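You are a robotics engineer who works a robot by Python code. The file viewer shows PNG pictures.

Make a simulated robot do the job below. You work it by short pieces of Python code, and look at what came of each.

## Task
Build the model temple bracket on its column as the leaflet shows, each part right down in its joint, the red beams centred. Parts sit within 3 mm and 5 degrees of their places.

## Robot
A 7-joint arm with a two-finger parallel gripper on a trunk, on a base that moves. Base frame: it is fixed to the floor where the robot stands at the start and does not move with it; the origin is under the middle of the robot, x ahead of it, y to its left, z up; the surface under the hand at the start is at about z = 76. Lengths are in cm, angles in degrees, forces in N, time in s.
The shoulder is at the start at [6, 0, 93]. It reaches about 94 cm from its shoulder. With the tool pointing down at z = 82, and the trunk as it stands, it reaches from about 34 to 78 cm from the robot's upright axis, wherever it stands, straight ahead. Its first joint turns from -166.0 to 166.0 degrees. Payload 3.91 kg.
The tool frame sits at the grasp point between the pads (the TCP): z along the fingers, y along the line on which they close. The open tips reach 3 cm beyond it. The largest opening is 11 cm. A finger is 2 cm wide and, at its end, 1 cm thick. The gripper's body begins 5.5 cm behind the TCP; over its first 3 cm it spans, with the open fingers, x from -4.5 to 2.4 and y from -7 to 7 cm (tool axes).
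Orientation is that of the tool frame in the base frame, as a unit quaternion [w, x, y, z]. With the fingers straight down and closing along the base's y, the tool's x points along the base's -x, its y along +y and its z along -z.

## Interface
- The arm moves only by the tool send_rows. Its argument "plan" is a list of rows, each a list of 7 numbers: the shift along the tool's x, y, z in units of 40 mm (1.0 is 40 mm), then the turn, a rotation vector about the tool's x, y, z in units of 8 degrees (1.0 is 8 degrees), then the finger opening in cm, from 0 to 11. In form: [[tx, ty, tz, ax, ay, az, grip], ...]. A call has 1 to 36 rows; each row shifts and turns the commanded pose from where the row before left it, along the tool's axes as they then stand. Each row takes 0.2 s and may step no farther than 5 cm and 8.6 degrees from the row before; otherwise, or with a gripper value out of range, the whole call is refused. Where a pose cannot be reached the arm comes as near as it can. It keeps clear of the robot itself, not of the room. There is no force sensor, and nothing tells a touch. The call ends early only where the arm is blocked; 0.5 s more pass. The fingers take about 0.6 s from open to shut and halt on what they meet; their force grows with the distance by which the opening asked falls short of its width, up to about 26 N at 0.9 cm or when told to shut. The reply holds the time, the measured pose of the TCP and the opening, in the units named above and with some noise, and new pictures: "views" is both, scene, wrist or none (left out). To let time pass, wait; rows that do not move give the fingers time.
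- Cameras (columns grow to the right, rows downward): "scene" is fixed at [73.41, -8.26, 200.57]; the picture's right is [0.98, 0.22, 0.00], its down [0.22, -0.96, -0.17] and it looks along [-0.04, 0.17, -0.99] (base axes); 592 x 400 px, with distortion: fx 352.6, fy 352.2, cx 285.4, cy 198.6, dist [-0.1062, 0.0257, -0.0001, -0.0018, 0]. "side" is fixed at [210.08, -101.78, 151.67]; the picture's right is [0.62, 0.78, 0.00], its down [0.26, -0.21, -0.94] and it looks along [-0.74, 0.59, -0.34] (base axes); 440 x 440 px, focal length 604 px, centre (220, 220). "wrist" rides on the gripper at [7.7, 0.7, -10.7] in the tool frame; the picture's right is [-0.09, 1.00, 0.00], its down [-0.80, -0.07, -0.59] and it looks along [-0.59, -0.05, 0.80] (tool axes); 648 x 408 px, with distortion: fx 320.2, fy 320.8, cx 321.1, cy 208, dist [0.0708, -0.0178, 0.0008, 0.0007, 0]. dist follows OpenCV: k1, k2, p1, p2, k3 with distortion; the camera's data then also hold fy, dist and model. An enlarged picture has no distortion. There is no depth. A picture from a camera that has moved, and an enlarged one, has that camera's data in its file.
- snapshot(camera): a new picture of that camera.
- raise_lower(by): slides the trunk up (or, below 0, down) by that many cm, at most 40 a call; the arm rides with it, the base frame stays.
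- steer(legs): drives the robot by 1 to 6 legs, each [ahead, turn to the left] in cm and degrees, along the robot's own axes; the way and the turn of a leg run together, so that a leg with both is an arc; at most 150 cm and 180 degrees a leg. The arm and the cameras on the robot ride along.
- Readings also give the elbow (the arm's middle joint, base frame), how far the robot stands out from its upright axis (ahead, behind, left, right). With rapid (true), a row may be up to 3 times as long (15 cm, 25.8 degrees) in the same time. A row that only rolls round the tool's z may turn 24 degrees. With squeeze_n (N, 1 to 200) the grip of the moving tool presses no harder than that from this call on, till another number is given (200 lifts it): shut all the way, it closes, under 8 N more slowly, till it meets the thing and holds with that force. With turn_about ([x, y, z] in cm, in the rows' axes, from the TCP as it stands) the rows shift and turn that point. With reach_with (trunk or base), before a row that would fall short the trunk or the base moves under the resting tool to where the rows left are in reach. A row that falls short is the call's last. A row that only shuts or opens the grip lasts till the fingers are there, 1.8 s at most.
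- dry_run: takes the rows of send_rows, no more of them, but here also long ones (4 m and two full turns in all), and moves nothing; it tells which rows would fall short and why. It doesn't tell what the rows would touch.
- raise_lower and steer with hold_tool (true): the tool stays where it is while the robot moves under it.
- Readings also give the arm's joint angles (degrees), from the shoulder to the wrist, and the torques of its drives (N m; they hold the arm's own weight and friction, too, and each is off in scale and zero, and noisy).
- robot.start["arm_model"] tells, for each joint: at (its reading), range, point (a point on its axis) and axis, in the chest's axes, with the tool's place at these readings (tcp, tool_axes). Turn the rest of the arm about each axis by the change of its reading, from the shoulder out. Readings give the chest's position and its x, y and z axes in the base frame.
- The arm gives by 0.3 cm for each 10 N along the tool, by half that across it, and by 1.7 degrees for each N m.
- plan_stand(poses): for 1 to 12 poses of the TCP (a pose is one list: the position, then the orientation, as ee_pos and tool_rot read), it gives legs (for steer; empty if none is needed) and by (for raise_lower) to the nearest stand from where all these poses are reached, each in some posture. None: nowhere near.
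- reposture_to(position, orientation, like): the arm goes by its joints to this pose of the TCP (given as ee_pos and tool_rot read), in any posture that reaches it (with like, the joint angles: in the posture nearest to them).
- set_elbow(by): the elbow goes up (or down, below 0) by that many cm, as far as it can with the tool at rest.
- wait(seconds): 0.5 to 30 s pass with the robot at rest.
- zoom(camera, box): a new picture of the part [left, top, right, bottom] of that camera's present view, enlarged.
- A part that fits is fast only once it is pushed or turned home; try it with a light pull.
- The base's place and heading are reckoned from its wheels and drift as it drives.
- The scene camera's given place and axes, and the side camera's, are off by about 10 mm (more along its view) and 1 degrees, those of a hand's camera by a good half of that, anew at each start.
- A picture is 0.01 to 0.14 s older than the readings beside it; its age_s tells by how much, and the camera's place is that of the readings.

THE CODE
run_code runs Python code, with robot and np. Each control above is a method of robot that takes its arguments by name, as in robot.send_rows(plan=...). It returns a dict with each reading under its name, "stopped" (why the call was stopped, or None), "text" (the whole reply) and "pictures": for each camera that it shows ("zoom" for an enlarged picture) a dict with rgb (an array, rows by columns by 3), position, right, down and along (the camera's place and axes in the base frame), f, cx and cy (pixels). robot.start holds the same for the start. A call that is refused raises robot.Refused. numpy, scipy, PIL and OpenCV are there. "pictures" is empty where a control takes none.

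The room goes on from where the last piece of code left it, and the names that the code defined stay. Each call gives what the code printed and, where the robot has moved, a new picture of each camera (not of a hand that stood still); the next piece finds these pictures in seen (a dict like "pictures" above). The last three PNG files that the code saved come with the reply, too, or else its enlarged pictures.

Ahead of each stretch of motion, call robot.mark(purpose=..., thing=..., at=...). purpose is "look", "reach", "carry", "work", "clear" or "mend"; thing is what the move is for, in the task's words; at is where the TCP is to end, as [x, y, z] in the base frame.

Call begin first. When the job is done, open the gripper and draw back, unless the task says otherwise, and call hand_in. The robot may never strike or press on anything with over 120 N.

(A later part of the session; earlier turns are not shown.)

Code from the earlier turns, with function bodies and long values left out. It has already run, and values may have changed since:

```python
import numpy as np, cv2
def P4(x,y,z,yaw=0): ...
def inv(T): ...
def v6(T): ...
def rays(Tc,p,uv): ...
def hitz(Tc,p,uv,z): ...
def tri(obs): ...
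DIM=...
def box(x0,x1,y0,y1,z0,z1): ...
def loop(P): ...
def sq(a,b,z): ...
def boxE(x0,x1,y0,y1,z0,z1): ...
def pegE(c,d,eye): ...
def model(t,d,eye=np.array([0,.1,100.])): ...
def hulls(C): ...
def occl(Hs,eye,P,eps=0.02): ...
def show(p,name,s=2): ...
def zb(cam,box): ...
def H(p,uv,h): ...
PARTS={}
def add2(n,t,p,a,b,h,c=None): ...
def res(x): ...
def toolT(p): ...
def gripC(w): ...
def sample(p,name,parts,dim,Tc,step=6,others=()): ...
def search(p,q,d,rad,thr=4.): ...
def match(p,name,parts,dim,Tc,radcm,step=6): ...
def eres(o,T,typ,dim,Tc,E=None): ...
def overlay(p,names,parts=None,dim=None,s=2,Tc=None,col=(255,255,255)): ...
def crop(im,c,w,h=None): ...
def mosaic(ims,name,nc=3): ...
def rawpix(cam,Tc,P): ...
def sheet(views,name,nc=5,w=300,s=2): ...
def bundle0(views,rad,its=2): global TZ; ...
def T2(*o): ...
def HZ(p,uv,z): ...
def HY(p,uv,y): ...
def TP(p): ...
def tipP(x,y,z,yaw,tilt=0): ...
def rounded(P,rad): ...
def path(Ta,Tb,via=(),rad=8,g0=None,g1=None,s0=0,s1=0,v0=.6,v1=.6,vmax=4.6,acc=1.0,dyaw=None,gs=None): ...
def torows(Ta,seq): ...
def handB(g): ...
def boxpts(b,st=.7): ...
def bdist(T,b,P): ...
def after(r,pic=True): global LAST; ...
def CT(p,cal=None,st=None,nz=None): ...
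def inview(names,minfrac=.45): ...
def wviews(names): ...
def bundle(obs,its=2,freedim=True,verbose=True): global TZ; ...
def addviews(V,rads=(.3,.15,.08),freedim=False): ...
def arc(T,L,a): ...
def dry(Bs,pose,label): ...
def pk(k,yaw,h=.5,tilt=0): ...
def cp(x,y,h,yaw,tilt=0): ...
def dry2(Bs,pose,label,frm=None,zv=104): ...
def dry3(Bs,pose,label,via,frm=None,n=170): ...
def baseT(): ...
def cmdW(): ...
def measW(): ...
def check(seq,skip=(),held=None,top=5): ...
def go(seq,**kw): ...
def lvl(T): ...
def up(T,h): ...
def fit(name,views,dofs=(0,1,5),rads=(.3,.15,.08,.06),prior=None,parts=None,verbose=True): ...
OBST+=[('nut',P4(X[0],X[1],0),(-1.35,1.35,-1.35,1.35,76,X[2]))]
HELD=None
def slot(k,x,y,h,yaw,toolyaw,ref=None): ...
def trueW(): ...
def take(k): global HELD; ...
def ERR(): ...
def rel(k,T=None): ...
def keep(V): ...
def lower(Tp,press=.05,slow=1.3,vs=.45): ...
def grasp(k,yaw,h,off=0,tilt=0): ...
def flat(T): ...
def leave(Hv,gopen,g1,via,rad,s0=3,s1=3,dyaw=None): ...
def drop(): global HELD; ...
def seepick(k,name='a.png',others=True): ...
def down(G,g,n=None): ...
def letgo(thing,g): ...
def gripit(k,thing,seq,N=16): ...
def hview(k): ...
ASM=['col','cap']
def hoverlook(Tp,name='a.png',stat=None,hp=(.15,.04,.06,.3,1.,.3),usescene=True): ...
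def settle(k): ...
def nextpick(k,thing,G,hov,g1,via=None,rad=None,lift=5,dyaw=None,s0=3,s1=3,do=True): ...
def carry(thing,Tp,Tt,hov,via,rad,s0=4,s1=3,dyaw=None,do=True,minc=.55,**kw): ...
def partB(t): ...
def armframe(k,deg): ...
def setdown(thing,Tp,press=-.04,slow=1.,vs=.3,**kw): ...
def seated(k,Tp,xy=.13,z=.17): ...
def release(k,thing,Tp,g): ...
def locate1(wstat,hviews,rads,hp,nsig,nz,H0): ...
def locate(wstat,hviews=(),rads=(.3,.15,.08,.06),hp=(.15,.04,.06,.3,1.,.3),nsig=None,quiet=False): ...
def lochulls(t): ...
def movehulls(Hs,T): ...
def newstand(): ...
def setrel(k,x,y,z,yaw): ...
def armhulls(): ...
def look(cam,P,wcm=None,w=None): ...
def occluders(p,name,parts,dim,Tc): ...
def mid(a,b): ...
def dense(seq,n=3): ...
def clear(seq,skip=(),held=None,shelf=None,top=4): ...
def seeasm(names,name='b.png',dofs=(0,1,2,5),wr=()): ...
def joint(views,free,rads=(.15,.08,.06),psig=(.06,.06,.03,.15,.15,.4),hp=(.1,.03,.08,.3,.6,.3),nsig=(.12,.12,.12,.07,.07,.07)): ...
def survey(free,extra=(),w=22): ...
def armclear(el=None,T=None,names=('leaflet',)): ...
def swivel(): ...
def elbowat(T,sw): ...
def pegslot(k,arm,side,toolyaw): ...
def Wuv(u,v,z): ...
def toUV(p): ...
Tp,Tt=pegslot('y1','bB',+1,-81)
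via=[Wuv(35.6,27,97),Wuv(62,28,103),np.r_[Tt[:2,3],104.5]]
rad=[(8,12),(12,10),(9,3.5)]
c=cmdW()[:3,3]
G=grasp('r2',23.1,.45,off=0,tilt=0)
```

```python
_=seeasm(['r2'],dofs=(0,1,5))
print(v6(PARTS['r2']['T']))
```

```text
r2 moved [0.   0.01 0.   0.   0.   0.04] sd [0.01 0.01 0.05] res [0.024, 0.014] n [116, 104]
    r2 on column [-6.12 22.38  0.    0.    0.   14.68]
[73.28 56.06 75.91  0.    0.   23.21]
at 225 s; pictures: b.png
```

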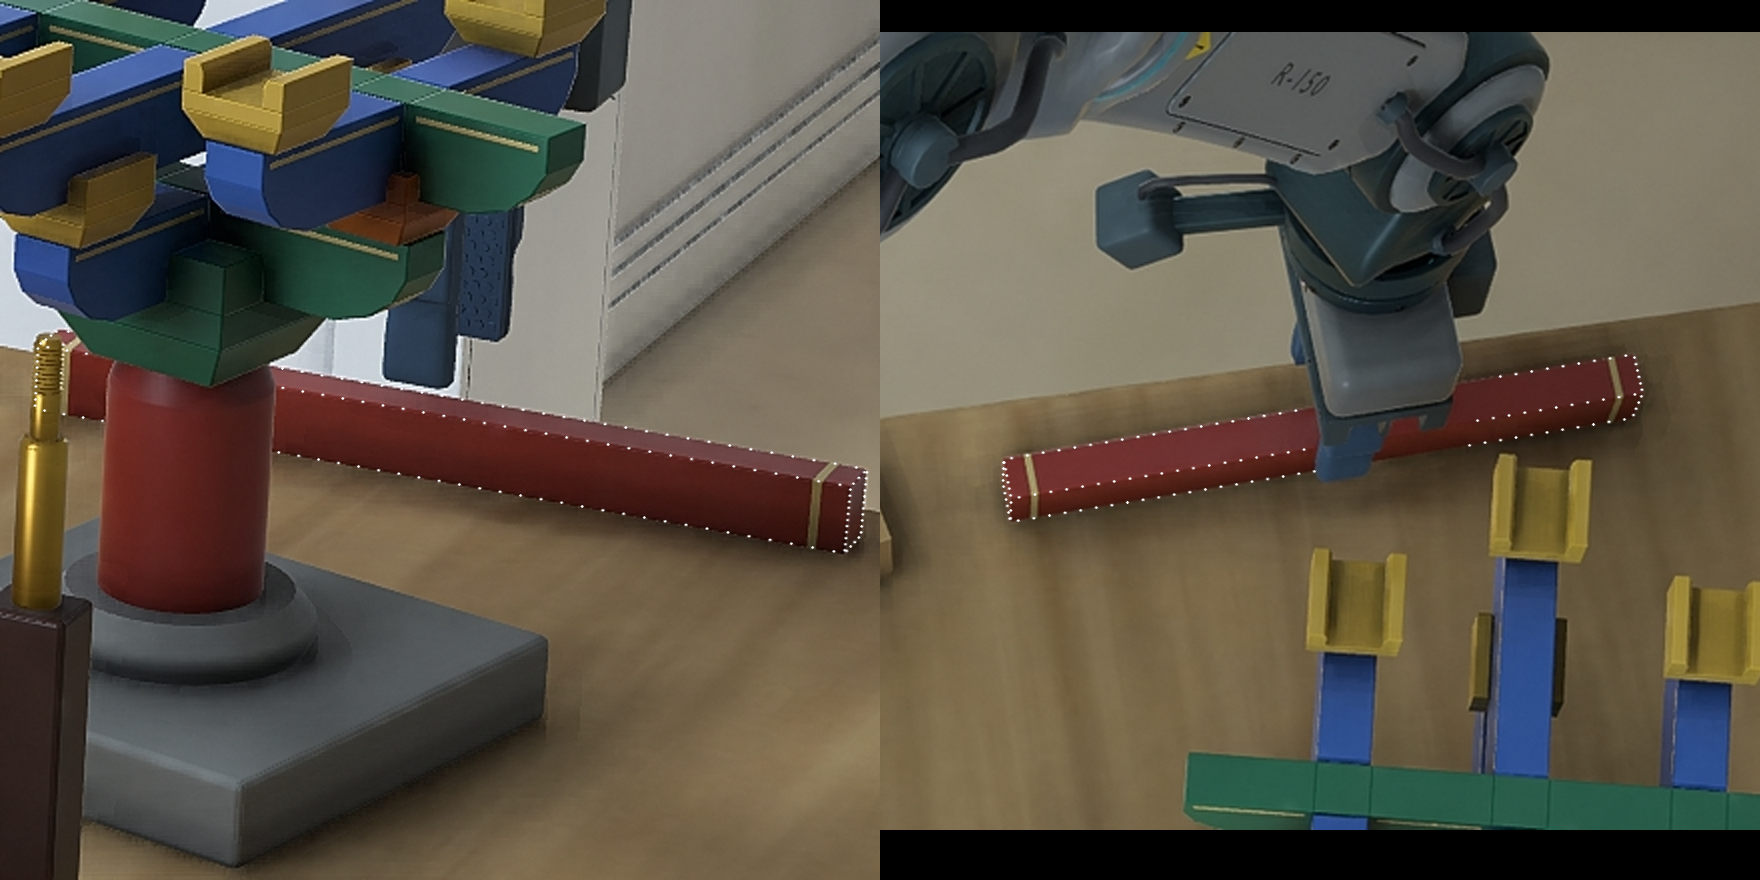

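```python
G=grasp('r2',23.2,.45,off=0,tilt=0)
_=gripit('r2','red beam',down(G,3.6),N=20)
Tp,Tt=slot('r2',0,0,0,0,-81.4,ref=PARTS['col']['T']@P4(5.93,0.02,19.86+DIM['y2'],90-.25))
print('slot in column frame',v6(inv(PARTS['col']['T'])@Tp), v6(Tt))
c=cmdW()[:3,3]
via=[np.r_[c[:2],107],np.r_[Tt[:2,3],106]]; rad=[(10,9),(9,3.2)]
for s0 in (8,12,16):
    _=carry('red beam',Tp,Tt,1.6,via,rad,s0=s0,do=False)
```

```text
t 227.1 stopped None ee [73.15, 55.84, 79.39] grip 1.75 q [-39.1, 60.4, -6.5, 85.1, 8.9, 34.8, 26.3] chest [34.59, 6.01, 111.01]
meas-cmd (tool axes) [-0.07 -0.08 -0.15 -0.37  0.05  0.24] tq [-0.85, -22.85, -2.48, -4.45, -0.17, -0.1, 0.09]
r2 moved [-0.    0.14  0.    0.    0.   -0.05] sd [2.   0.01 0.07] res [0.018] n [30]
in hand [ 0.03  0.04 -3.57  0.19  0.4  -0.17]
slot in column frame [  5.93   0.02  21.12  -0.    -0.   -90.25] [ 88.48  35.78 100.6  117.44 136.17  -0.64]
rows 19 clear [('y3/held', (0.8, 18.0)), ('y8/held', (0.8, 18.0)), ('bC/held', (2.1, 18.0)), ('gL/held', (2.9, 18.0)), ('gL', (3.4, 18.0))]
every row is in reach
not moved
rows 20 clear [('y3/held', (0.8, 19.0)), ('y8/held', (0.8, 19.0)), ('bC/held', (2.1, 19.0)), ('gL/held', (2.9, 19.0)), ('gL', (3.4, 19.0))]
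every row is in reach
not moved
rows 20 clear [('y3/held', (0.8, 19.0)), ('y8/held', (0.8, 19.0)), ('bC/held', (2.1, 19.0)), ('gL/held', (2.9, 19.0)), ('gL', (3.4, 19.0))]
every row is in reach
not moved
at 227 s; pictures: scene, wrist, side, 965_zoom.png
```

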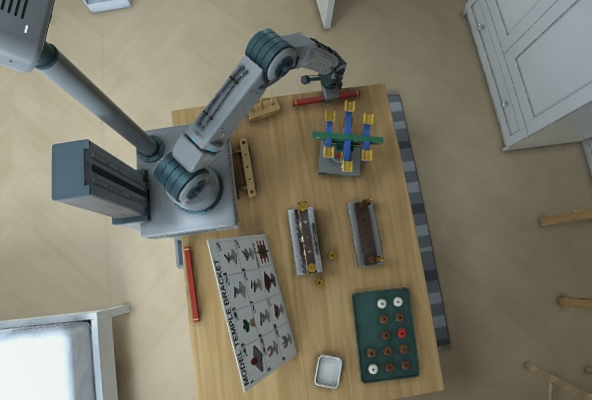

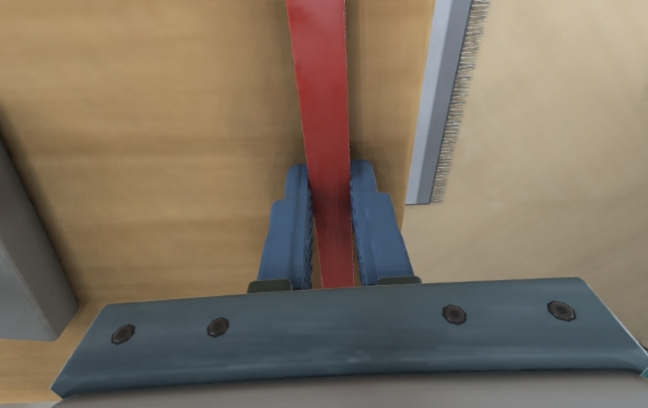

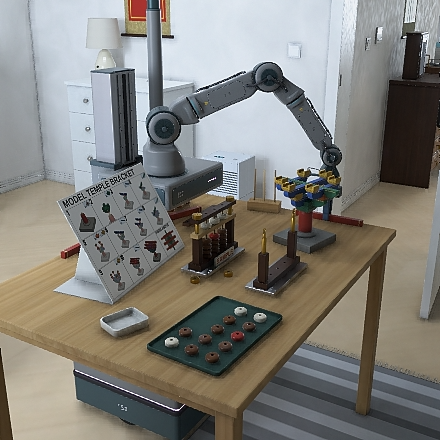

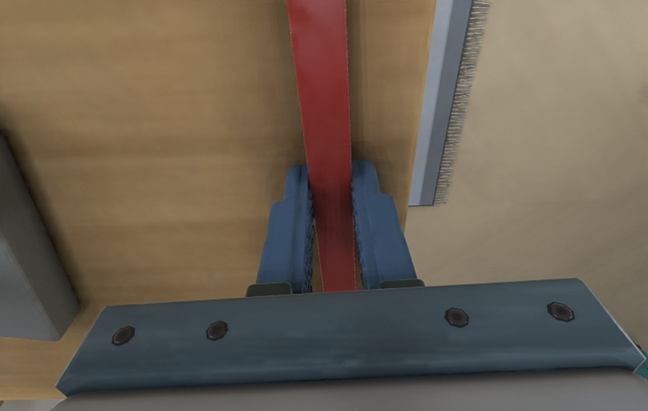

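```python
seq=path(cmdW(),up(Tt,1.6),via=via,rad=rad,g0=0,g1=0,s0=12,s1=3)
print(type(HELD), HELD[0] if isinstance(HELD,(tuple,list)) else None)
for i in range(len(seq)-1):
    T=seq[i][0]
    print(i,np.round(T[:3,3],1),round(np.degrees(np.arctan2(-T[1,0],-T[0,0])),0),clear(seq[i:i+2],skip=('r2',),held=HELD,top=2))
```

```text
<class 'list'> r2
0 [73.1 56.2 80.4] 24.0 [('rodblock/held', (5.4, 0.0)), ('bL', (6.2, 0.7))]
1 [73.1 56.2 82.5] 24.0 [('rodblock/held', (5.4, 0.0)), ('y2', (5.8, 0.7))]
2 [73.1 56.2 85.5] 24.0 [('rodblock/held', (5.7, 0.0)), ('y2', (5.8, 1.0))]
3 [73.1 56.2 89.4] 24.0 [('y2', (5.7, 0.7)), ('bL', (6.1, 0.3))]
4 [73.1 56.2 93.8] 19.0 [('y2', (5.8, 0.0)), ('bL', (7.0, 0.0))]
5 [73.1 56.2 97.3] 11.0 [('y2', (7.4, 0.0)), ('rods/held', (8.3, 0.0))]
6 [ 73.3  56.  100.1] 3.0 [('y2/held', (7.4, 1.0)), ('bL/held', (8.3, 1.0))]
7 [ 73.7  55.4 102.5] -5.0 [('y2/held', (6.0, 1.0)), ('bL/held', (7.6, 1.0))]
8 [ 74.5  54.3 104.5] -13.0 [('y2/held', (5.2, 1.0)), ('y3/held', (6.1, 1.0))]
9 [ 75.6  52.9 105.8] -21.0 [('y2/held', (5.1, 0.7)), ('y3/held', (5.2, 1.0))]
10 [ 76.9  51.2 106.5] -29.0 [('y2/held', (5.2, 0.3)), ('y3/held', (5.2, 0.3))]
11 [ 78.2  49.4 106.7] -37.0 [('y2/held', (5.2, 0.7)), ('y3/held', (5.2, 1.0))]
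12 [ 79.6  47.6 106.6] -45.0 [('y2/held', (5.1, 0.7)), ('y3/held', (5.1, 0.7))]
13 [ 81.   45.7 106.5] -53.0 [('y2/held', (5.0, 1.0)), ('y3/held', (5.0, 1.0))]
14 [ 82.5  43.7 106.4] -61.0 [('y2/held', (4.9, 1.0)), ('y3/held', (4.9, 1.0))]
15 [ 84.2  41.5 106.2] -69.0 [('y3/held', (4.4, 1.0)), ('y8/held', (4.4, 1.0))]
16 [ 86.1  38.9 105.8] -76.0 [('y3/held', (3.4, 1.0)), ('y8/held', (3.4, 1.0))]
17 [ 87.8  36.7 104.8] -82.0 [('y3/held', (1.8, 1.0)), ('y8/held', (1.8, 1.0))]
18 [ 88.5  35.8 103.2] -82.0 [('y3/held', (0.8, 1.0)), ('y8/held', (0.8, 1.0))]
at 227 s; pictures: none, as the robot has not moved
```

```python
_=carry('red beam',Tp,Tt,1.6,via,rad,s0=12,hp=(.3,.04,.15,.3,1.5,.3))
```

```text
rows 20 clear [('y3/held', (0.8, 19.0)), ('y8/held', (0.8, 19.0)), ('bC/held', (2.1, 19.0)), ('gL/held', (2.9, 19.0)), ('gL', (3.4, 19.0))]
every row is in reach
t 231.6 stopped None ee [88.46, 35.35, 102.21] grip 1.75 q [-32.1, 39.5, -34.9, 90.8, 25.2, 58.3, 92.3] chest [34.73, 5.86, 111.17]
meas-cmd (tool axes) [-0.18  0.09  0.04  0.26  0.31 -0.09] tq [0.02, -19.99, -4.87, -5.65, -0.13, -0.09, -0.03]
hand [ 0.02 -0.01 -0.1  -0.12  0.11  0.09] seat [-0.09 -0.04  0.08  0.08 -0.07  0.02] scores [355, 356]
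y1/wr:339/365:0.008 y4/wr:428/437:0.012 y5/wr:111/111:0.014 bB/wr:76/77:0.016 bL/wr:96/96:0.018 y7/wr:102/106:0.011 gL/wr:113/113:0.031 r2/wr:33/33:0.020 r2/si:130/130:0.013 r2/sc:64/65:0.037
r2 vs slot [ 0.23  0.03  1.59 -0.22  0.34 -0.02]  on column [ 5.96 -0.21 22.7 ]
at 232 s; pictures: scene, wrist, side, a.png
```

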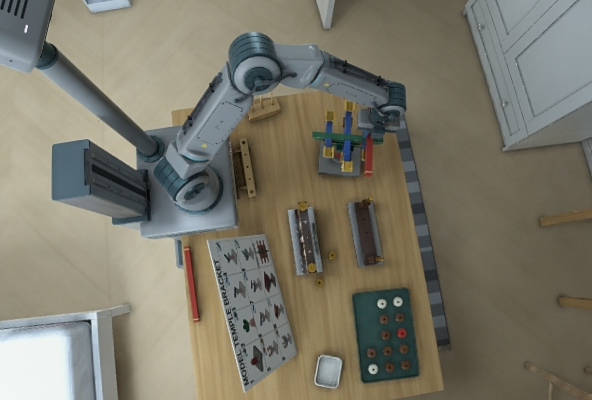

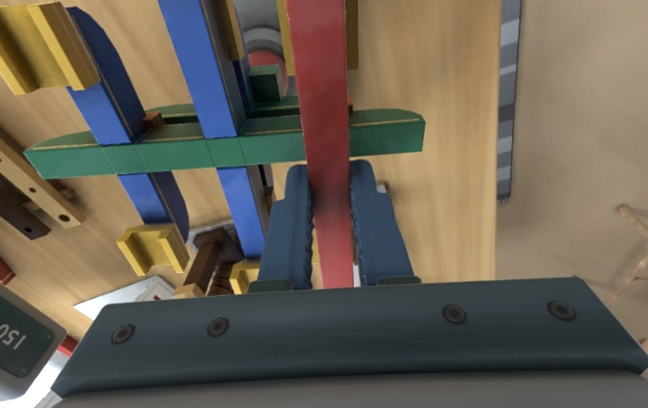

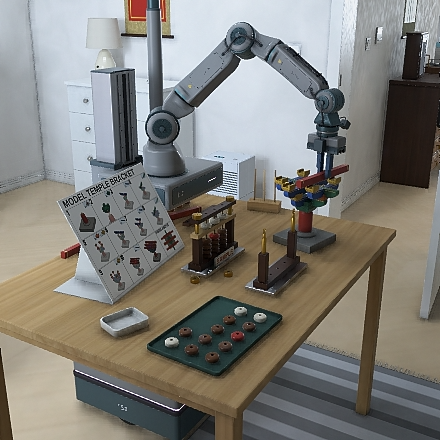

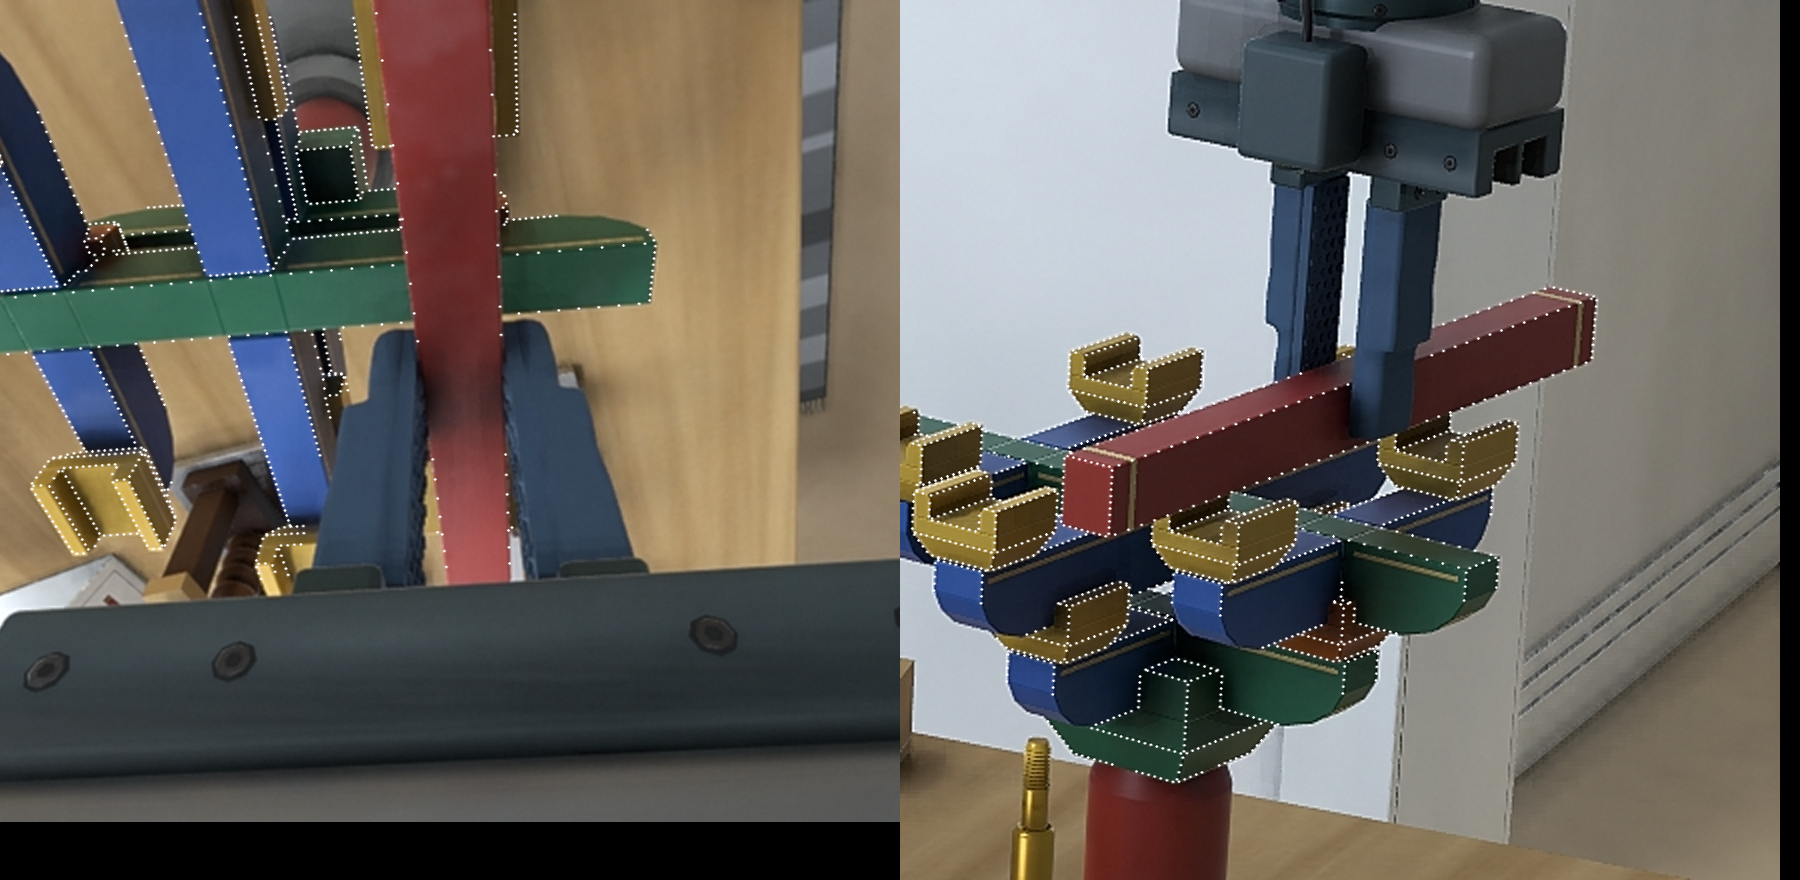

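```python
_=setdown('red beam',Tp,.02,hp=(.3,.04,.15,.3,1.5,.3))
```

```text
t 233.0 stopped None ee [88.43, 35.66, 100.66] grip 1.75 q [-32.5, 40.6, -34.5, 91.6, 25.7, 56.0, 92.4] chest [34.71, 5.86, 111.17]
meas-cmd (tool axes) [-0.06  0.19 -0.03 -0.2   0.31 -0.05] tq [0.56, -19.53, -4.94, -4.74, -0.17, 0.04, -0.06]
hand [-0.04 -0.14 -0.07 -0.    0.21  0.13] seat [ 0.01 -0.02  0.01  0.04 -0.16 -0.18] scores [342, 340]
y1/wr:270/274:0.012 y3/wr:125/125:0.014 y4/wr:393/401:0.012 y5/wr:129/129:0.012 bB/wr:80/80:0.014 bL/wr:98/98:0.028 gL/wr:110/111:0.027 r2/wr:32/33:0.033 r2/si:116/116:0.015 r2/sc:58/59:0.034
r2 vs slot [-0.07 -0.03  0.01  0.3  -0.05  0.11]  on column [ 5.9   0.09 21.12]
at 233 s; pictures: scene, wrist, side, a.png
```

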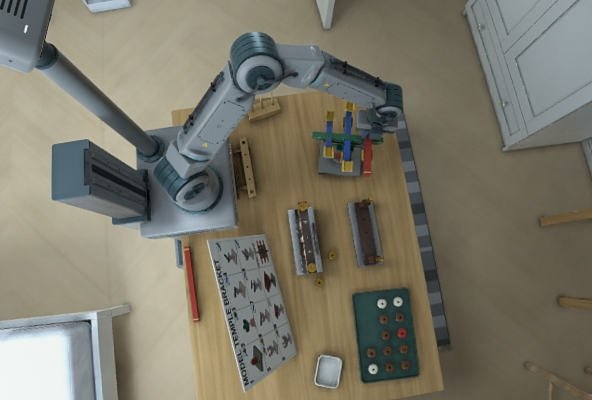

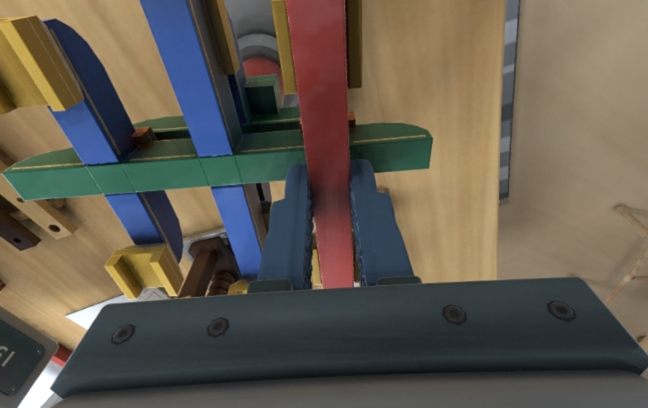

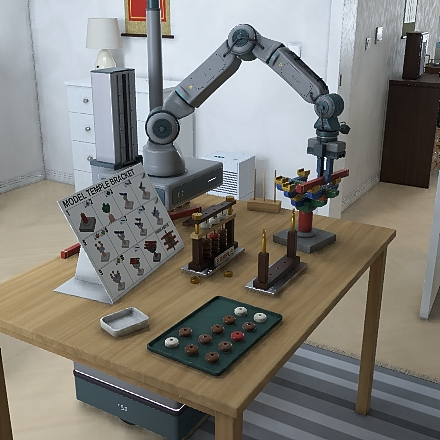

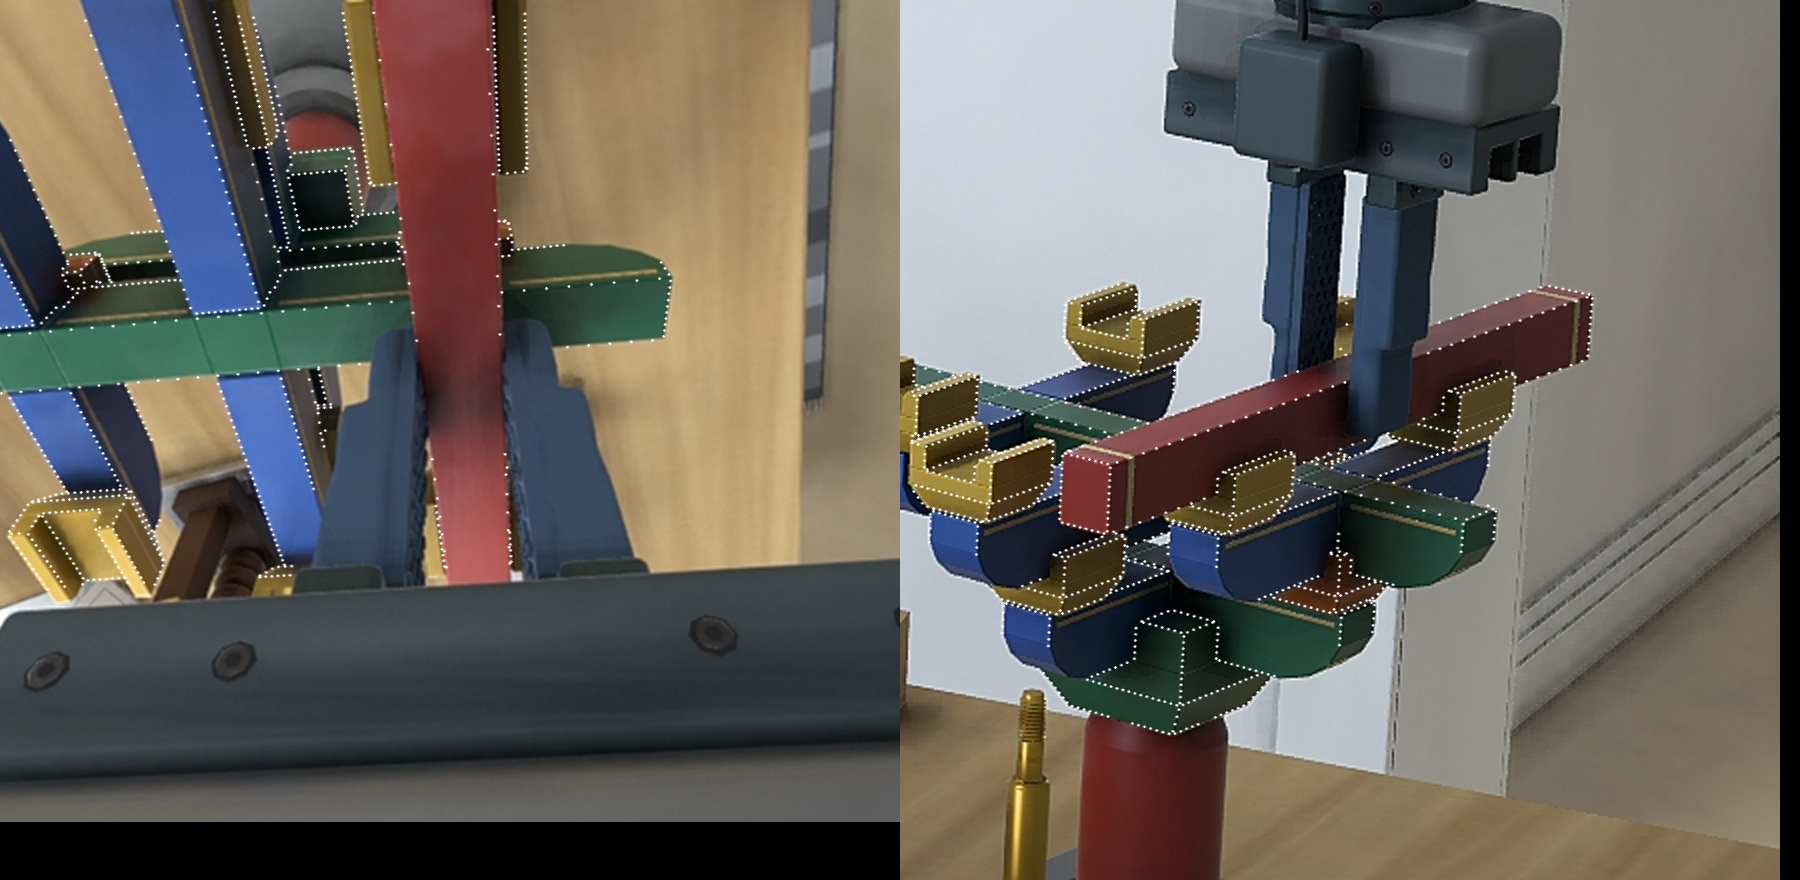

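```python
_=release('r2','red beam',Tp,3.1)
print(ASM, HELD is None)
print({k:(type(v).__name__) for k,v in OBST.items()} if isinstance(OBST,dict) else OBST)
c=cmdW()[:3,3]
G=grasp('r3',-66.9,.45,off=0,tilt=0)
viaA=[c+[0,0,8],Wuv(70,-36,110),Wuv(33,-45,108),Wuv(31.7,-37,90)]
pw=nextpick('r3','red beam',G,3.4,4.0,via=viaA,rad=[(4,7),(15,15),(12,8),(6,4)],do=False)
print(np.round(toUV(baseT()[:3,3]),1))
```

```text
t 233.8 stopped None ee [88.4, 35.65, 100.61] grip 3.12 q [-32.5, 40.7, -34.4, 91.7, 25.7, 55.9, 92.4] chest [34.71, 5.85, 111.16]
meas-cmd (tool axes) [-0.02  0.16 -0.04 -0.15  0.32 -0.1 ] tq [-0.45, -20.01, -5.29, -5.45, -0.25, 0.0, 0.02]
['col', 'cap', 'bA', 'gS', 'o1', 'o2', 'y5', 'y6', 'bL', 'bB', 'bC', 'gL', 'y8', 'y7', 'y4', 'y3', 'y2', 'y1', 'r2'] True
[('leaflet', array([[ 0.48,  0.77, -0.43, 62.74],
       [-0.88,  0.42, -0.23,  0.48],
       [ 0.  ,  0.48,  0.87, 76.2 ],
       [ 0.  ,  0.  ,  0.  ,  1.  ]]), (-0.3, 42, -0.5, 0.5, 0, np.float64(29.945322048464657))), ('sample', array([[ 0.93, -0.36,  0.  ,  0.  ],
       [ 0.36,  0.93,  0.  ,  0.  ],
       [ 0.  ,  0.  ,  1.  ,  0.  ],
       [ 0.  ,  0.  ,  0.  ,  1.  ]]), (70.6, 73.9, -37.4, -14.7, 76, 94.2)), ('postN', array([[ 0.93, -0.36,  0.  ,  0.  ],
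       [ 0.36,  0.93,  0.  ,  0.  ],
       [ 0.  ,  0.  ,  1.  ,  0.  ],
       [ 0.  ,  0.  ,  0.  ,  1.  ]]), (92.2, 94.6, -18.3, -15.9, 76, 88)), ('postN', array([[ 0.93, -0.36,  0.  ,  0.  ],
       [ 0.36,  0.93,  0.  ,  0.  ],
       [ 0.  ,  0.  ,  1.  ,  0.  ],
       [ 0.  ,  0.  ,  0.  ,  1.  ]]), (92.8, 94, -17.7, -16.5, 76, 94.3)), ('postS', array([[ 0.93, -0.36,  0.  ,  0.  ],
       [ 0.36,  0.93,  0.  ,  0.  ],
       [ 0.  ,  0.  ,  1.  ,  0.  ],
       [ 0.  ,  0.  ,  0.  ,  1.  ]]), (92.2, 94.6, -36.9, -34.5, 76, 88)), ('postS', array([[ 0.93, -0.36,  0.  ,  0.  ],
       [ 0.36,  0.93,  0.  ,  0.  ],
       [ 0.  ,  0.  ,  1.  ,  0.  ],
       [ 0.  ,  0.  ,  0.  ,  1.  ]]), (92.8, 94, -36.3, -35.1, 76, 94.3)), ('frame', array([[ 0.93, -0.36,  0.  ,  0.  ],
       [ 0.36,  0.93,  0.  ,  0.  ],
       [ 0.  ,  0.  ,  1.  ,  0.  ],
       [ 0.  ,  0.  ,  0.  ,  1.  ]]), (89, 98, -37.6, -15.2, 76, 79)), ('rodblock', array([[ 0.83, -0.56,  0.  , 51.26],
       [ 0.56,  0.83,  0.  , 45.2 ],
       [ 0.  ,  0.  ,  1.  ,  0.  ],
       [ 0.  ,  0.  ,  0.  ,  1.  ]]), (-6, 6, -2.4, 2.4, 76, 80)), ('rods', array([[ 0.8 , -0.6 ,  0.  , 51.15],
       [ 0.6 ,  0.8 ,  0.  , 45.21],
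       [ 0.  ,  0.  ,  1.  ,  0.  ],
       [ 0.  ,  0.  ,  0.  ,  1.  ]]), (-4, 4, -0.4, 0.4, 76, 92)), ('planks', array([[ 0.4 ,  0.92,  0.  , 48.5 ],
       [-0.92,  0.4 ,  0.  , 21.3 ],
       [ 0.  ,  0.  ,  1.  ,  0.  ],
       [ 0.  ,  0.  ,  0.  ,  1.  ]]), (-11.2, 11.2, -5, 5, 76, 78.9)), ('gusset', array([[ 0.48,  0.88,  0.  , 62.74],
       [-0.88,  0.48,  0.  ,  0.48],
       [ 0.  , -0.  ,  1.  , 76.2 ],
       [ 0.  ,  0.  ,  0.  ,  1.  ]]), (np.float64(7.817134389147779), np.float64(8.41713438914778), np.float64(-17.550359731387708), -8, -0.20000000000000284, 21)), ('gusset', array([[ 0.48,  0.88,  0.  , 62.74],
       [-0.88,  0.48,  0.  ,  0.48],
       [ 0.  , -0.  ,  1.  , 76.2 ],
       [ 0.  ,  0.  ,  0.  ,  1.  ]]), (np.float64(32.882241610929306), np.float64(33.4822416109293), np.float64(-17.501886716569324), -8, -0.20000000000000284, 21)), ('sampleBase', array([[ 0.93, -0.36,  0.  ,  0.  ],
       [ 0.36,  0.93,  0.  ,  0.  ],
       [ 0.  ,  0.  ,  1.  ,  0.  ],
       [ 0.  ,  0.  ,  0.  ,  1.  ]]), (68, 76.6, -37.4, -14.7, 76, 77)), ('sampleBase', array([[ 0.93, -0.36,  0.  ,  0.  ],
       [ 0.36,  0.93,  0.  ,  0.  ],
       [ 0.  ,  0.  ,  1.  ,  0.  ],
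       [ 0.  ,  0.  ,  0.  ,  1.  ]]), (70, 75.4, -37.2, -14.9, 76, 80)), ('nut', array([[  1.  ,  -0.  ,   0.  ,  84.97],
       [  0.  ,   1.  ,   0.  , -11.31],
       [  0.  ,   0.  ,   1.  ,   0.  ],
       [  0.  ,   0.  ,   0.  ,   1.  ]]), (-1.35, 1.35, -1.35, 1.35, 76, np.float64(76.90718947166586)))]
end clearance [('gusset', (4.6, 0.0)), ('shelf', (6.0, 0.0)), ('leaflet', (8.3, 0.0))]
rows 26 clear [('r3', (2.1, 25.0)), ('leaflet', (2.9, 15.7)), ('gusset', (4.6, 24.7)), ('r2', (4.8, 0.0)), ('shelf', (6.0, 25.0))]
every row is in reach
[ 34.7  -6.8 111.2]
at 234 s; pictures: scene, wrist, side
```

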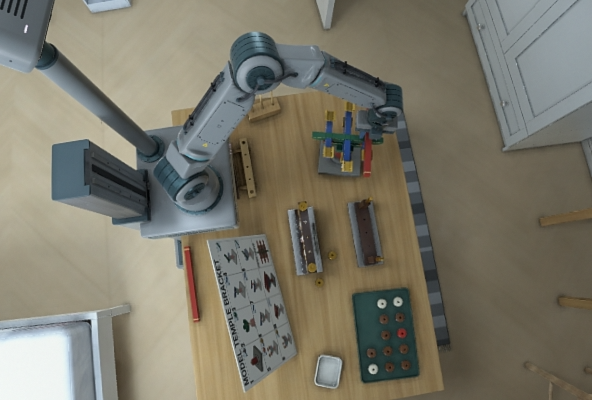

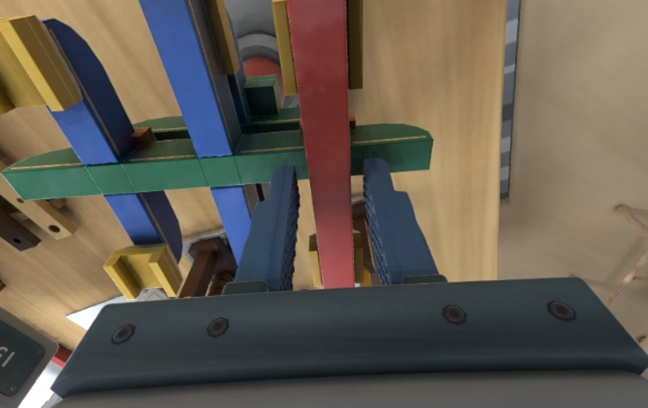

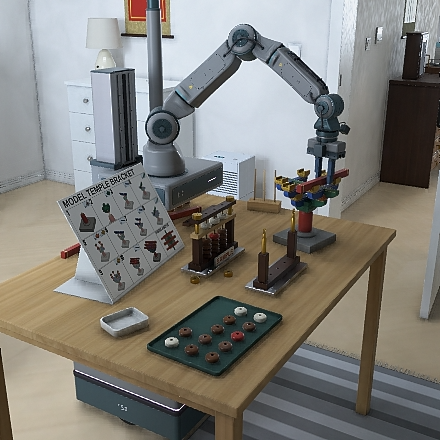

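```python
viaA=[c+[0,0,8],Wuv(68,-30,112.5),Wuv(31.5,-42,113),Wuv(31.7,-36.5,92)]
radA=[(4,7),(18,15),(10,10),(8,4)]
seq=path(cmdW(),up(G,3.4),via=viaA,rad=radA,g0=3.1,g1=4,s0=3,s1=3)
sh=Wuv(40.6,-6.7,111.1)
for i in range(len(seq)-1):
    T=seq[i][0]; w=T[:3,3]-20.5*T[:3,2]
    print(i,np.round(toUV(T[:3,3]),1),round(np.linalg.norm(w-sh),1),clear(seq[i:i+2],skip=('r3',),top=2))
pw=nextpick('r3','red beam',G,3.4,4.0,via=viaA,rad=radA,do=False)
for sw in (-40,-20,0,20,40):
    for T in (G,up(G,12),seq[16][0]):
        print(sw,armclear(elbowat(T,sw),T,('leaflet','gusset')),end=' | ')
    print()
```

```text
0 [ 95.4   1.8 101.7] 56.7 [('r2', (0.6, 0.0)), ('gL', (2.9, 0.0))]
1 [ 95.4   1.8 103.7] 57.1 [('r2', (1.7, 0.0)), ('y3', (4.3, 0.0))]
2 [ 95.1   1.4 106.5] 57.4 [('r2', (4.4, 0.0)), ('y8', (6.6, 0.0))]
3 [ 93.   -1.  108.6] 55.8 [('r2', (6.5, 0.0)), ('y8', (7.9, 0.0))]
4 [ 90.2  -4.3 109.3] 53.1 [('r2', (7.2, 0.0)), ('y8', (8.5, 0.0))]
5 [ 87.3  -7.7 109.8] 50.5 [('r2', (8.0, 0.0)), ('y7', (8.9, 0.0))]
6 [ 84.4 -11.  110.2] 48.2 [('r2', (9.3, 0.0)), ('y7', (9.6, 0.0))]
7 [ 81.5 -14.4 110.6] 46.1 [('y7', (11.4, 0.0)), ('r2', (11.7, 0.0))]
8 [ 78.6 -17.7 111. ] 44.5 [('sample', (13.9, 0.0)), ('y7', (14.2, 0.0))]
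9 [ 75.5 -20.9 111.4] 43.0 [('sample', (14.2, 0.0)), ('y7', (17.7, 0.0))]
10 [ 72.3 -23.9 111.7] 41.7 [('sample', (14.5, 0.0)), ('gusset', (18.9, 1.0))]
11 [ 68.8 -26.7 112. ] 40.6 [('sample', (14.8, 0.0)), ('gusset', (16.1, 1.0))]
12 [ 65.2 -29.2 112.3] 39.7 [('gusset', (14.0, 1.0)), ('leaflet', (14.3, 1.0))]
13 [ 61.4 -31.5 112.5] 38.9 [('leaflet', (10.9, 1.0)), ('gusset', (12.7, 1.0))]
14 [ 57.4 -33.3 112.6] 38.3 [('leaflet', (8.1, 1.0)), ('gusset', (12.6, 0.7))]
15 [ 53.2 -34.9 112.7] 37.9 [('leaflet', (7.1, 1.0)), ('gusset', (12.7, 0.0))]
16 [ 49.  -36.3 112.8] 37.8 [('leaflet', (7.1, 0.0)), ('gusset', (12.9, 0.0))]
17 [ 44.7 -37.6 112.8] 38.3 [('leaflet', (7.2, 0.0)), ('gusset', (13.2, 0.0))]
18 [ 40.5 -39.  112.9] 39.2 [('leaflet', (7.9, 0.0)), ('gusset', (13.7, 0.3))]
19 [ 36.3 -40.2 112.1] 40.0 [('leaflet', (9.6, 0.0)), ('gusset', (13.2, 1.0))]
20 [ 33.  -40.6 109.4] 39.4 [('leaflet', (10.7, 0.3)), ('gusset', (11.1, 1.0))]
21 [ 31.7 -39.9 105.2] 37.4 [('leaflet', (8.8, 1.0)), ('gusset', (9.4, 1.0))]
22 [ 31.6 -38.8 100.9] 34.9 [('gusset', (7.2, 1.0)), ('leaflet', (7.5, 1.0))]
23 [ 31.7 -37.7  96.6] 32.8 [('gusset', (4.9, 1.0)), ('leaflet', (7.4, 1.0))]
24 [ 31.7 -36.8  92.3] 31.4 [('gusset', (4.7, 0.7)), ('leaflet', (7.4, 0.3))]
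25 [ 31.7 -36.2  88.5] 30.9 [('gusset', (4.7, 1.0)), ('leaflet', (7.7, 0.0))]
26 [ 31.7 -36.   85.7] 31.0 [('gusset', (4.7, 1.0)), ('leaflet', (8.4, 1.0))]
27 [ 31.7 -35.8  83.8] 31.2 [('gusset', (4.6, 0.3)), ('leaflet', (8.4, 1.0))]
end clearance [('gusset', (4.6, 0.0)), ('shelf', (6.0, 0.0)), ('leaflet', (8.3, 0.0))]
rows 26 clear [('r3', (2.1, 25.0)), ('gusset', (4.6, 24.3)), ('r2', (4.8, 0.0)), ('shelf', (6.0, 25.0)), ('y8', (6.8, 0.0))]
every row is in reach
-40 [('leaflet', np.float64(13.7)), ('gusset', np.float64(11.4)), ('gusset', np.float64(25.5))] | -40 [('leaflet', np.float64(16.7)), ('gusset', np.float64(18.4)), ('gusset', np.float64(29.3))] | -40 [('leaflet', np.float64(30.7)), ('gusset', np.float64(36.3)), ('gusset', np.float64(41.3))] | 
-20 [('leaflet', np.float64(13.7)), ('gusset', np.float64(11.4)), ('gusset', np.float64(25.5))] | -20 [('leaflet', np.float64(16.7)), ('gusset', np.float64(18.4)), ('gusset', np.float64(29.3))] | -20 [('leaflet', np.float64(30.7)), ('gusset', np.float64(36.3)), ('gusset', np.float64(41.3))] | 
0 [('leaflet', np.float64(13.5)), ('gusset', np.float64(11.4)), ('gusset', np.float64(25.5))] | 0 [('leaflet', np.float64(16.7)), ('gusset', np.float64(18.4)), ('gusset', np.float64(29.3))] | 0 [('leaflet', np.float64(30.7)), ('gusset', np.float64(36.3)), ('gusset', np.float64(41.3))] | 
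20 [('leaflet', np.float64(12.2)), ('gusset', np.float64(11.4)), ('gusset', np.float64(25.3))] | 20 [('leaflet', np.float64(16.7)), ('gusset', np.float64(18.4)), ('gusset', np.float64(29.3))] | 20 [('leaflet', np.float64(30.7)), ('gusset', np.float64(36.3)), ('gusset', np.float64(41.3))] | 
40 [('leaflet', np.float64(9.6)), ('gusset', np.float64(10.7)), ('gusset', np.float64(24.2))] | 40 [('leaflet', np.float64(16.5)), ('gusset', np.float64(18.4)), ('gusset', np.float64(29.3))] | 40 [('leaflet', np.float64(30.7)), ('gusset', np.float64(36.3)), ('gusset', np.float64(41.3))] |
at 234 s; pictures: scene, wrist, side
```

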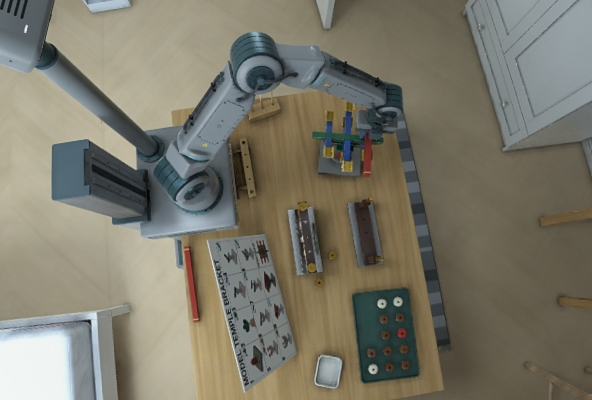

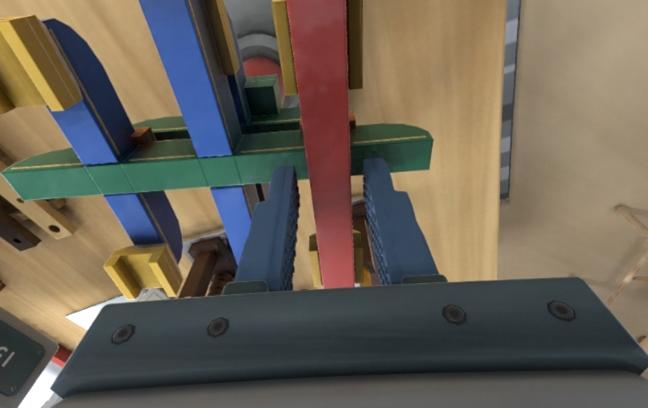

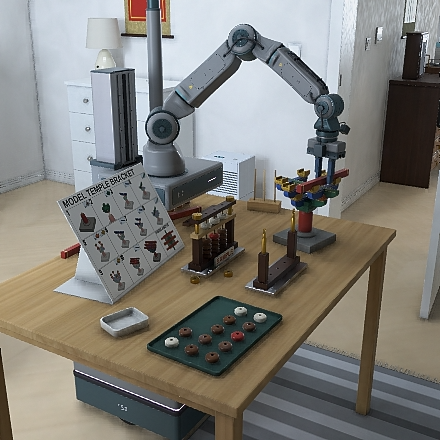

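```python
pw=nextpick('r3','red beam',G,3.4,4.0,via=viaA,rad=radA,do=True)
print(swivel(), v6(PARTS['r3']['T']))
_=seeasm(['r2','y1','y2','y4','y7','y8','y3'])
```

```text
end clearance [('gusset', (4.6, 0.0)), ('shelf', (6.0, 0.0)), ('leaflet', (8.3, 0.0))]
rows 26 clear [('r3', (2.1, 25.0)), ('gusset', (4.6, 24.3)), ('r2', (4.8, 0.0)), ('shelf', (6.0, 25.0)), ('y8', (6.8, 0.0))]
every row is in reach
t 239.7 stopped None ee [42.1, -22.12, 82.77] grip 3.95 q [-37.5, -47.2, -142.4, 141.8, -94.2, 26.9, 68.0] chest [34.7, 5.82, 111.13]
meas-cmd (tool axes) [ 0.04  0.01 -0.08 -0.04  0.39  0.06] tq [-0.42, 14.03, 2.65, 0.18, -0.2, 0.07, 0.03]
hand [-0.   -0.01  0.09  0.   -0.01 -0.05] seat [0. 0. 0. 0. 0. 0.] scores [38, 38]
r3/wr:50/50:0.014
r3 moved [ 0.   -0.    0.    0.    0.   -0.01] sd [2.   0.01 0.06] res [0.015] n [50]
-27.400453893233305 [ 42.44 -21.89  75.91   0.     0.   -66.92]
r2 moved [ 0.01 -0.    0.02  0.    0.    0.  ] sd [0.02 0.01 0.01 0.04] res [0.011, 0.032] n [140, 117]
    r2 on column [  5.9    0.08  21.13  -0.    -0.   -90.14]
y1 moved [-0.02  0.01 -0.01  0.    0.   -0.08] sd [0.01 0.01 0.01 0.34] res [0.023, 0.026] n [74, 68]
    y1 on column [ -6.11   6.14  19.86   0.     0.   -89.77]
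y2 moved [0.   0.01 0.   0.   0.   0.2 ] sd [0.01 0.01 0.01 0.35] res [0.018, 0.021] n [50, 68]
    y2 on column [ -0.11  10.    19.87  -0.    -0.   -90.16]
y4 moved [-0.02 -0.    0.01  0.    0.   -0.08] sd [0.01 0.01 0.01 0.32] res [0.021, 0.018] n [75, 66]
    y4 on column [ -6.02  -5.88  19.86   0.     0.   -89.83]
y7 moved [ 0.    0.   -0.    0.    0.    0.05] sd [0.01 0.01 0.01 0.33] res [0.023, 0.02] n [86, 64]
    y7 on column [-0.07 -9.97 19.87  0.    0.   90.22]
y8 moved [ 0.01  0.03 -0.02  0.    0.    0.03] sd [0.01 0.01 0.01 0.29] res [0.016, 0.02] n [48, 37]
    y8 on column [  5.86  -5.88  19.84   0.     0.   -89.62]
y3 moved [ 0.02 -0.02 -0.03  0.    0.    0.15] sd [0.01 0.01 0.01 0.28] res [0.012, 0.02] n [43, 37]
    y3 on column [  5.93   6.05  19.85   0.     0.   -89.88]
at 240 s; pictures: scene, wrist, side, a.png, b.png
```

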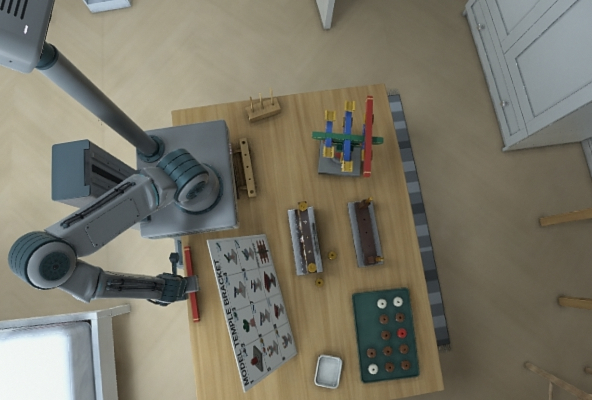

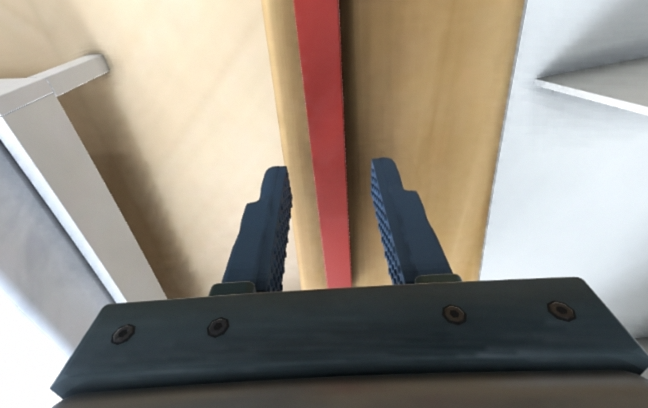

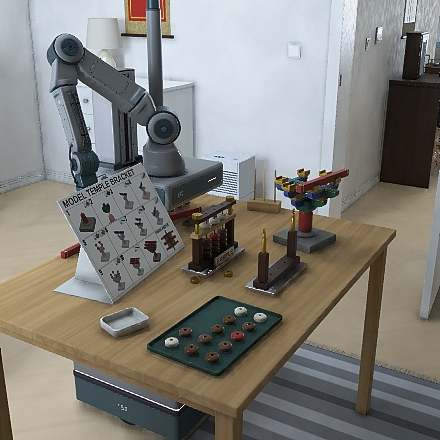

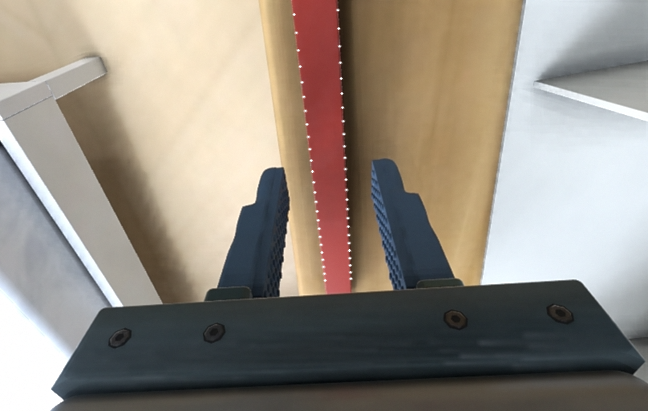

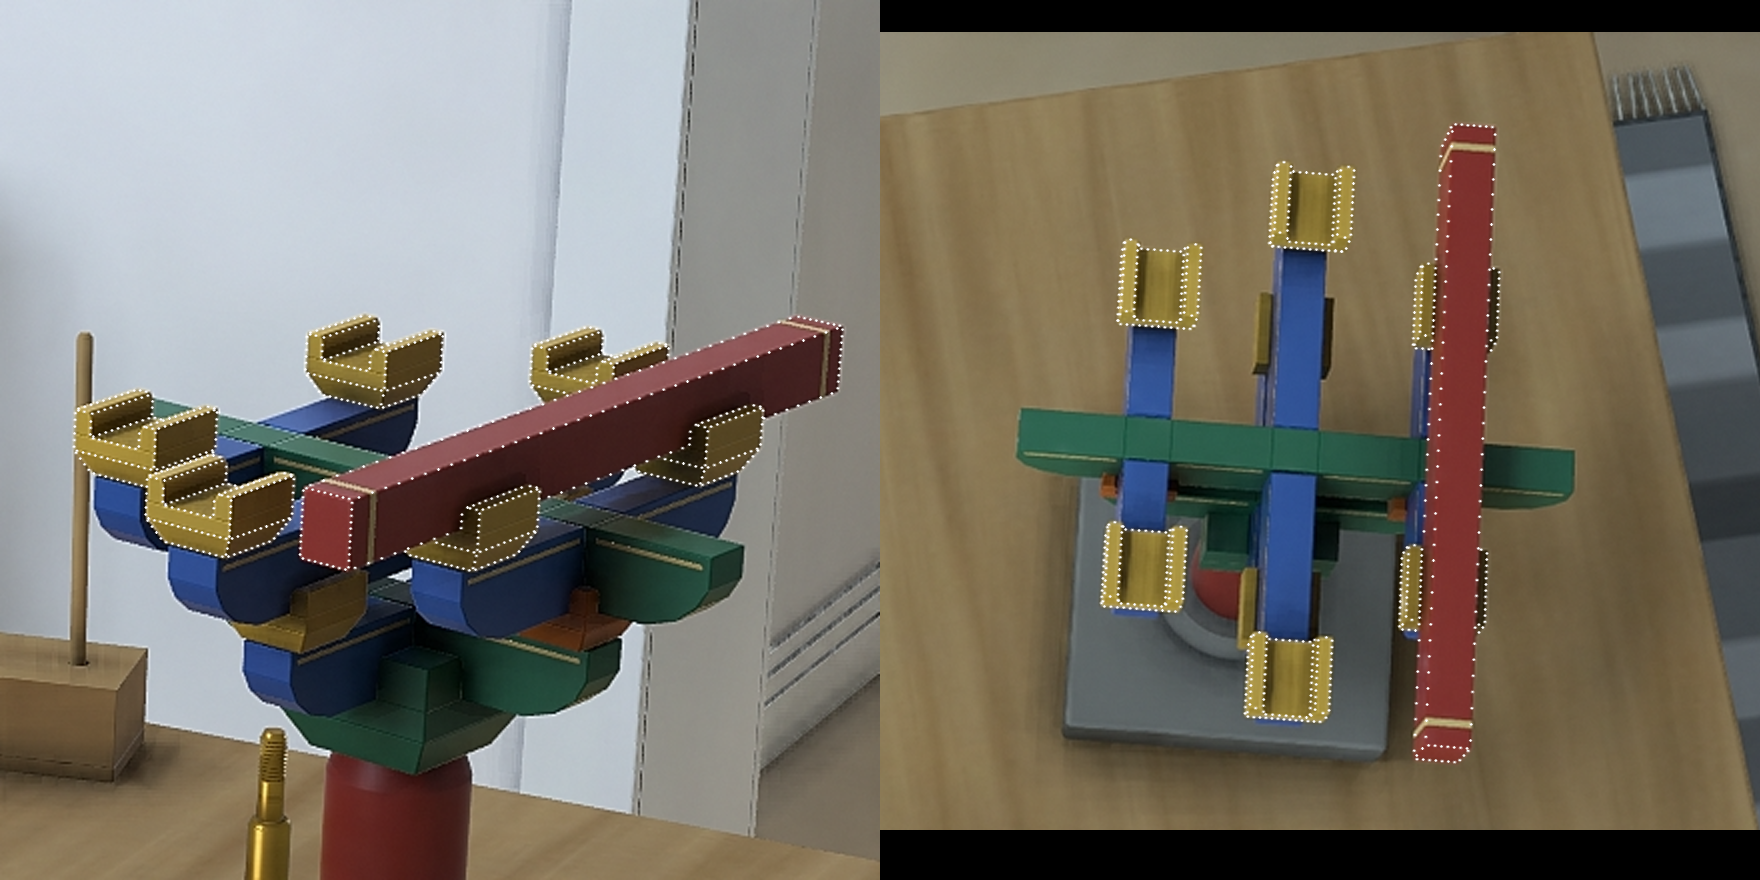

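```python
pS=look('scene',PARTS['r3']['T'][:3,3]+[0,0,1],wcm=32)
_=fit('r3',[pS],dofs=(0,1,5))
print(v6(PARTS['r3']['T']))
from PIL import Image
im=overlay(pS,['r3'])
(im if hasattr(im,'save') else Image.fromarray(im)).save('b.png')
G=grasp('r3',-66.9,.45,off=0,tilt=0)
sq=down(G,3.6)
Tt0=PARTS['col']['T']@P4(0,0,0,0)
Te=TP([*PARTS['col']['T'][:2,3],102.3,-81.4,0])
viaB=[Wuv(31.7,-36.5,92),Wuv(31.5,-42,113.5),Wuv(68,-30,113),np.r_[Te[:2,3],108]]
radB=[(4,8),(10,10),(15,18),(8,4)]
sq2=path(G,Te,via=viaB,rad=radB,g0=3.6,g1=3.6,s0=3,s1=3)
print(len(sq),len(sq2))
_=check(sq+sq2,skip=('r3',))
```

```text
r3 moved [-0.    0.01  0.    0.    0.    0.04] sd [2.   0.01 0.04] res [0.017] n [78]
[ 42.45 -21.89  75.91   0.     0.   -66.88]
6 28
Traceback (most recent call last):
  File "code113", line 15, in <module>
    _=check(sq+sq2,skip=('r3',))
  File "code60", line 9, in clear
    return [(k,(d,round(i/3,1))) for k,(d,i) in _clear(dense(seq),skip,held,shelf,top)]
                                                ~~~~~~^^^^^^^^^^^^^^^^^^^^^^^^^^^^^^^^
  File "code39", line 4, in partB
    V=np.concatenate(model(t,DIM)[0]); lo,hi=V.min(0),V.max(0); B=[(lo[0],hi[0],lo[1],hi[1],lo[2],hi[2])]
                     ~~~~~^^^^^^^
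TypeError: 'list' object is not callable
at 240 s; pictures: b.png
```

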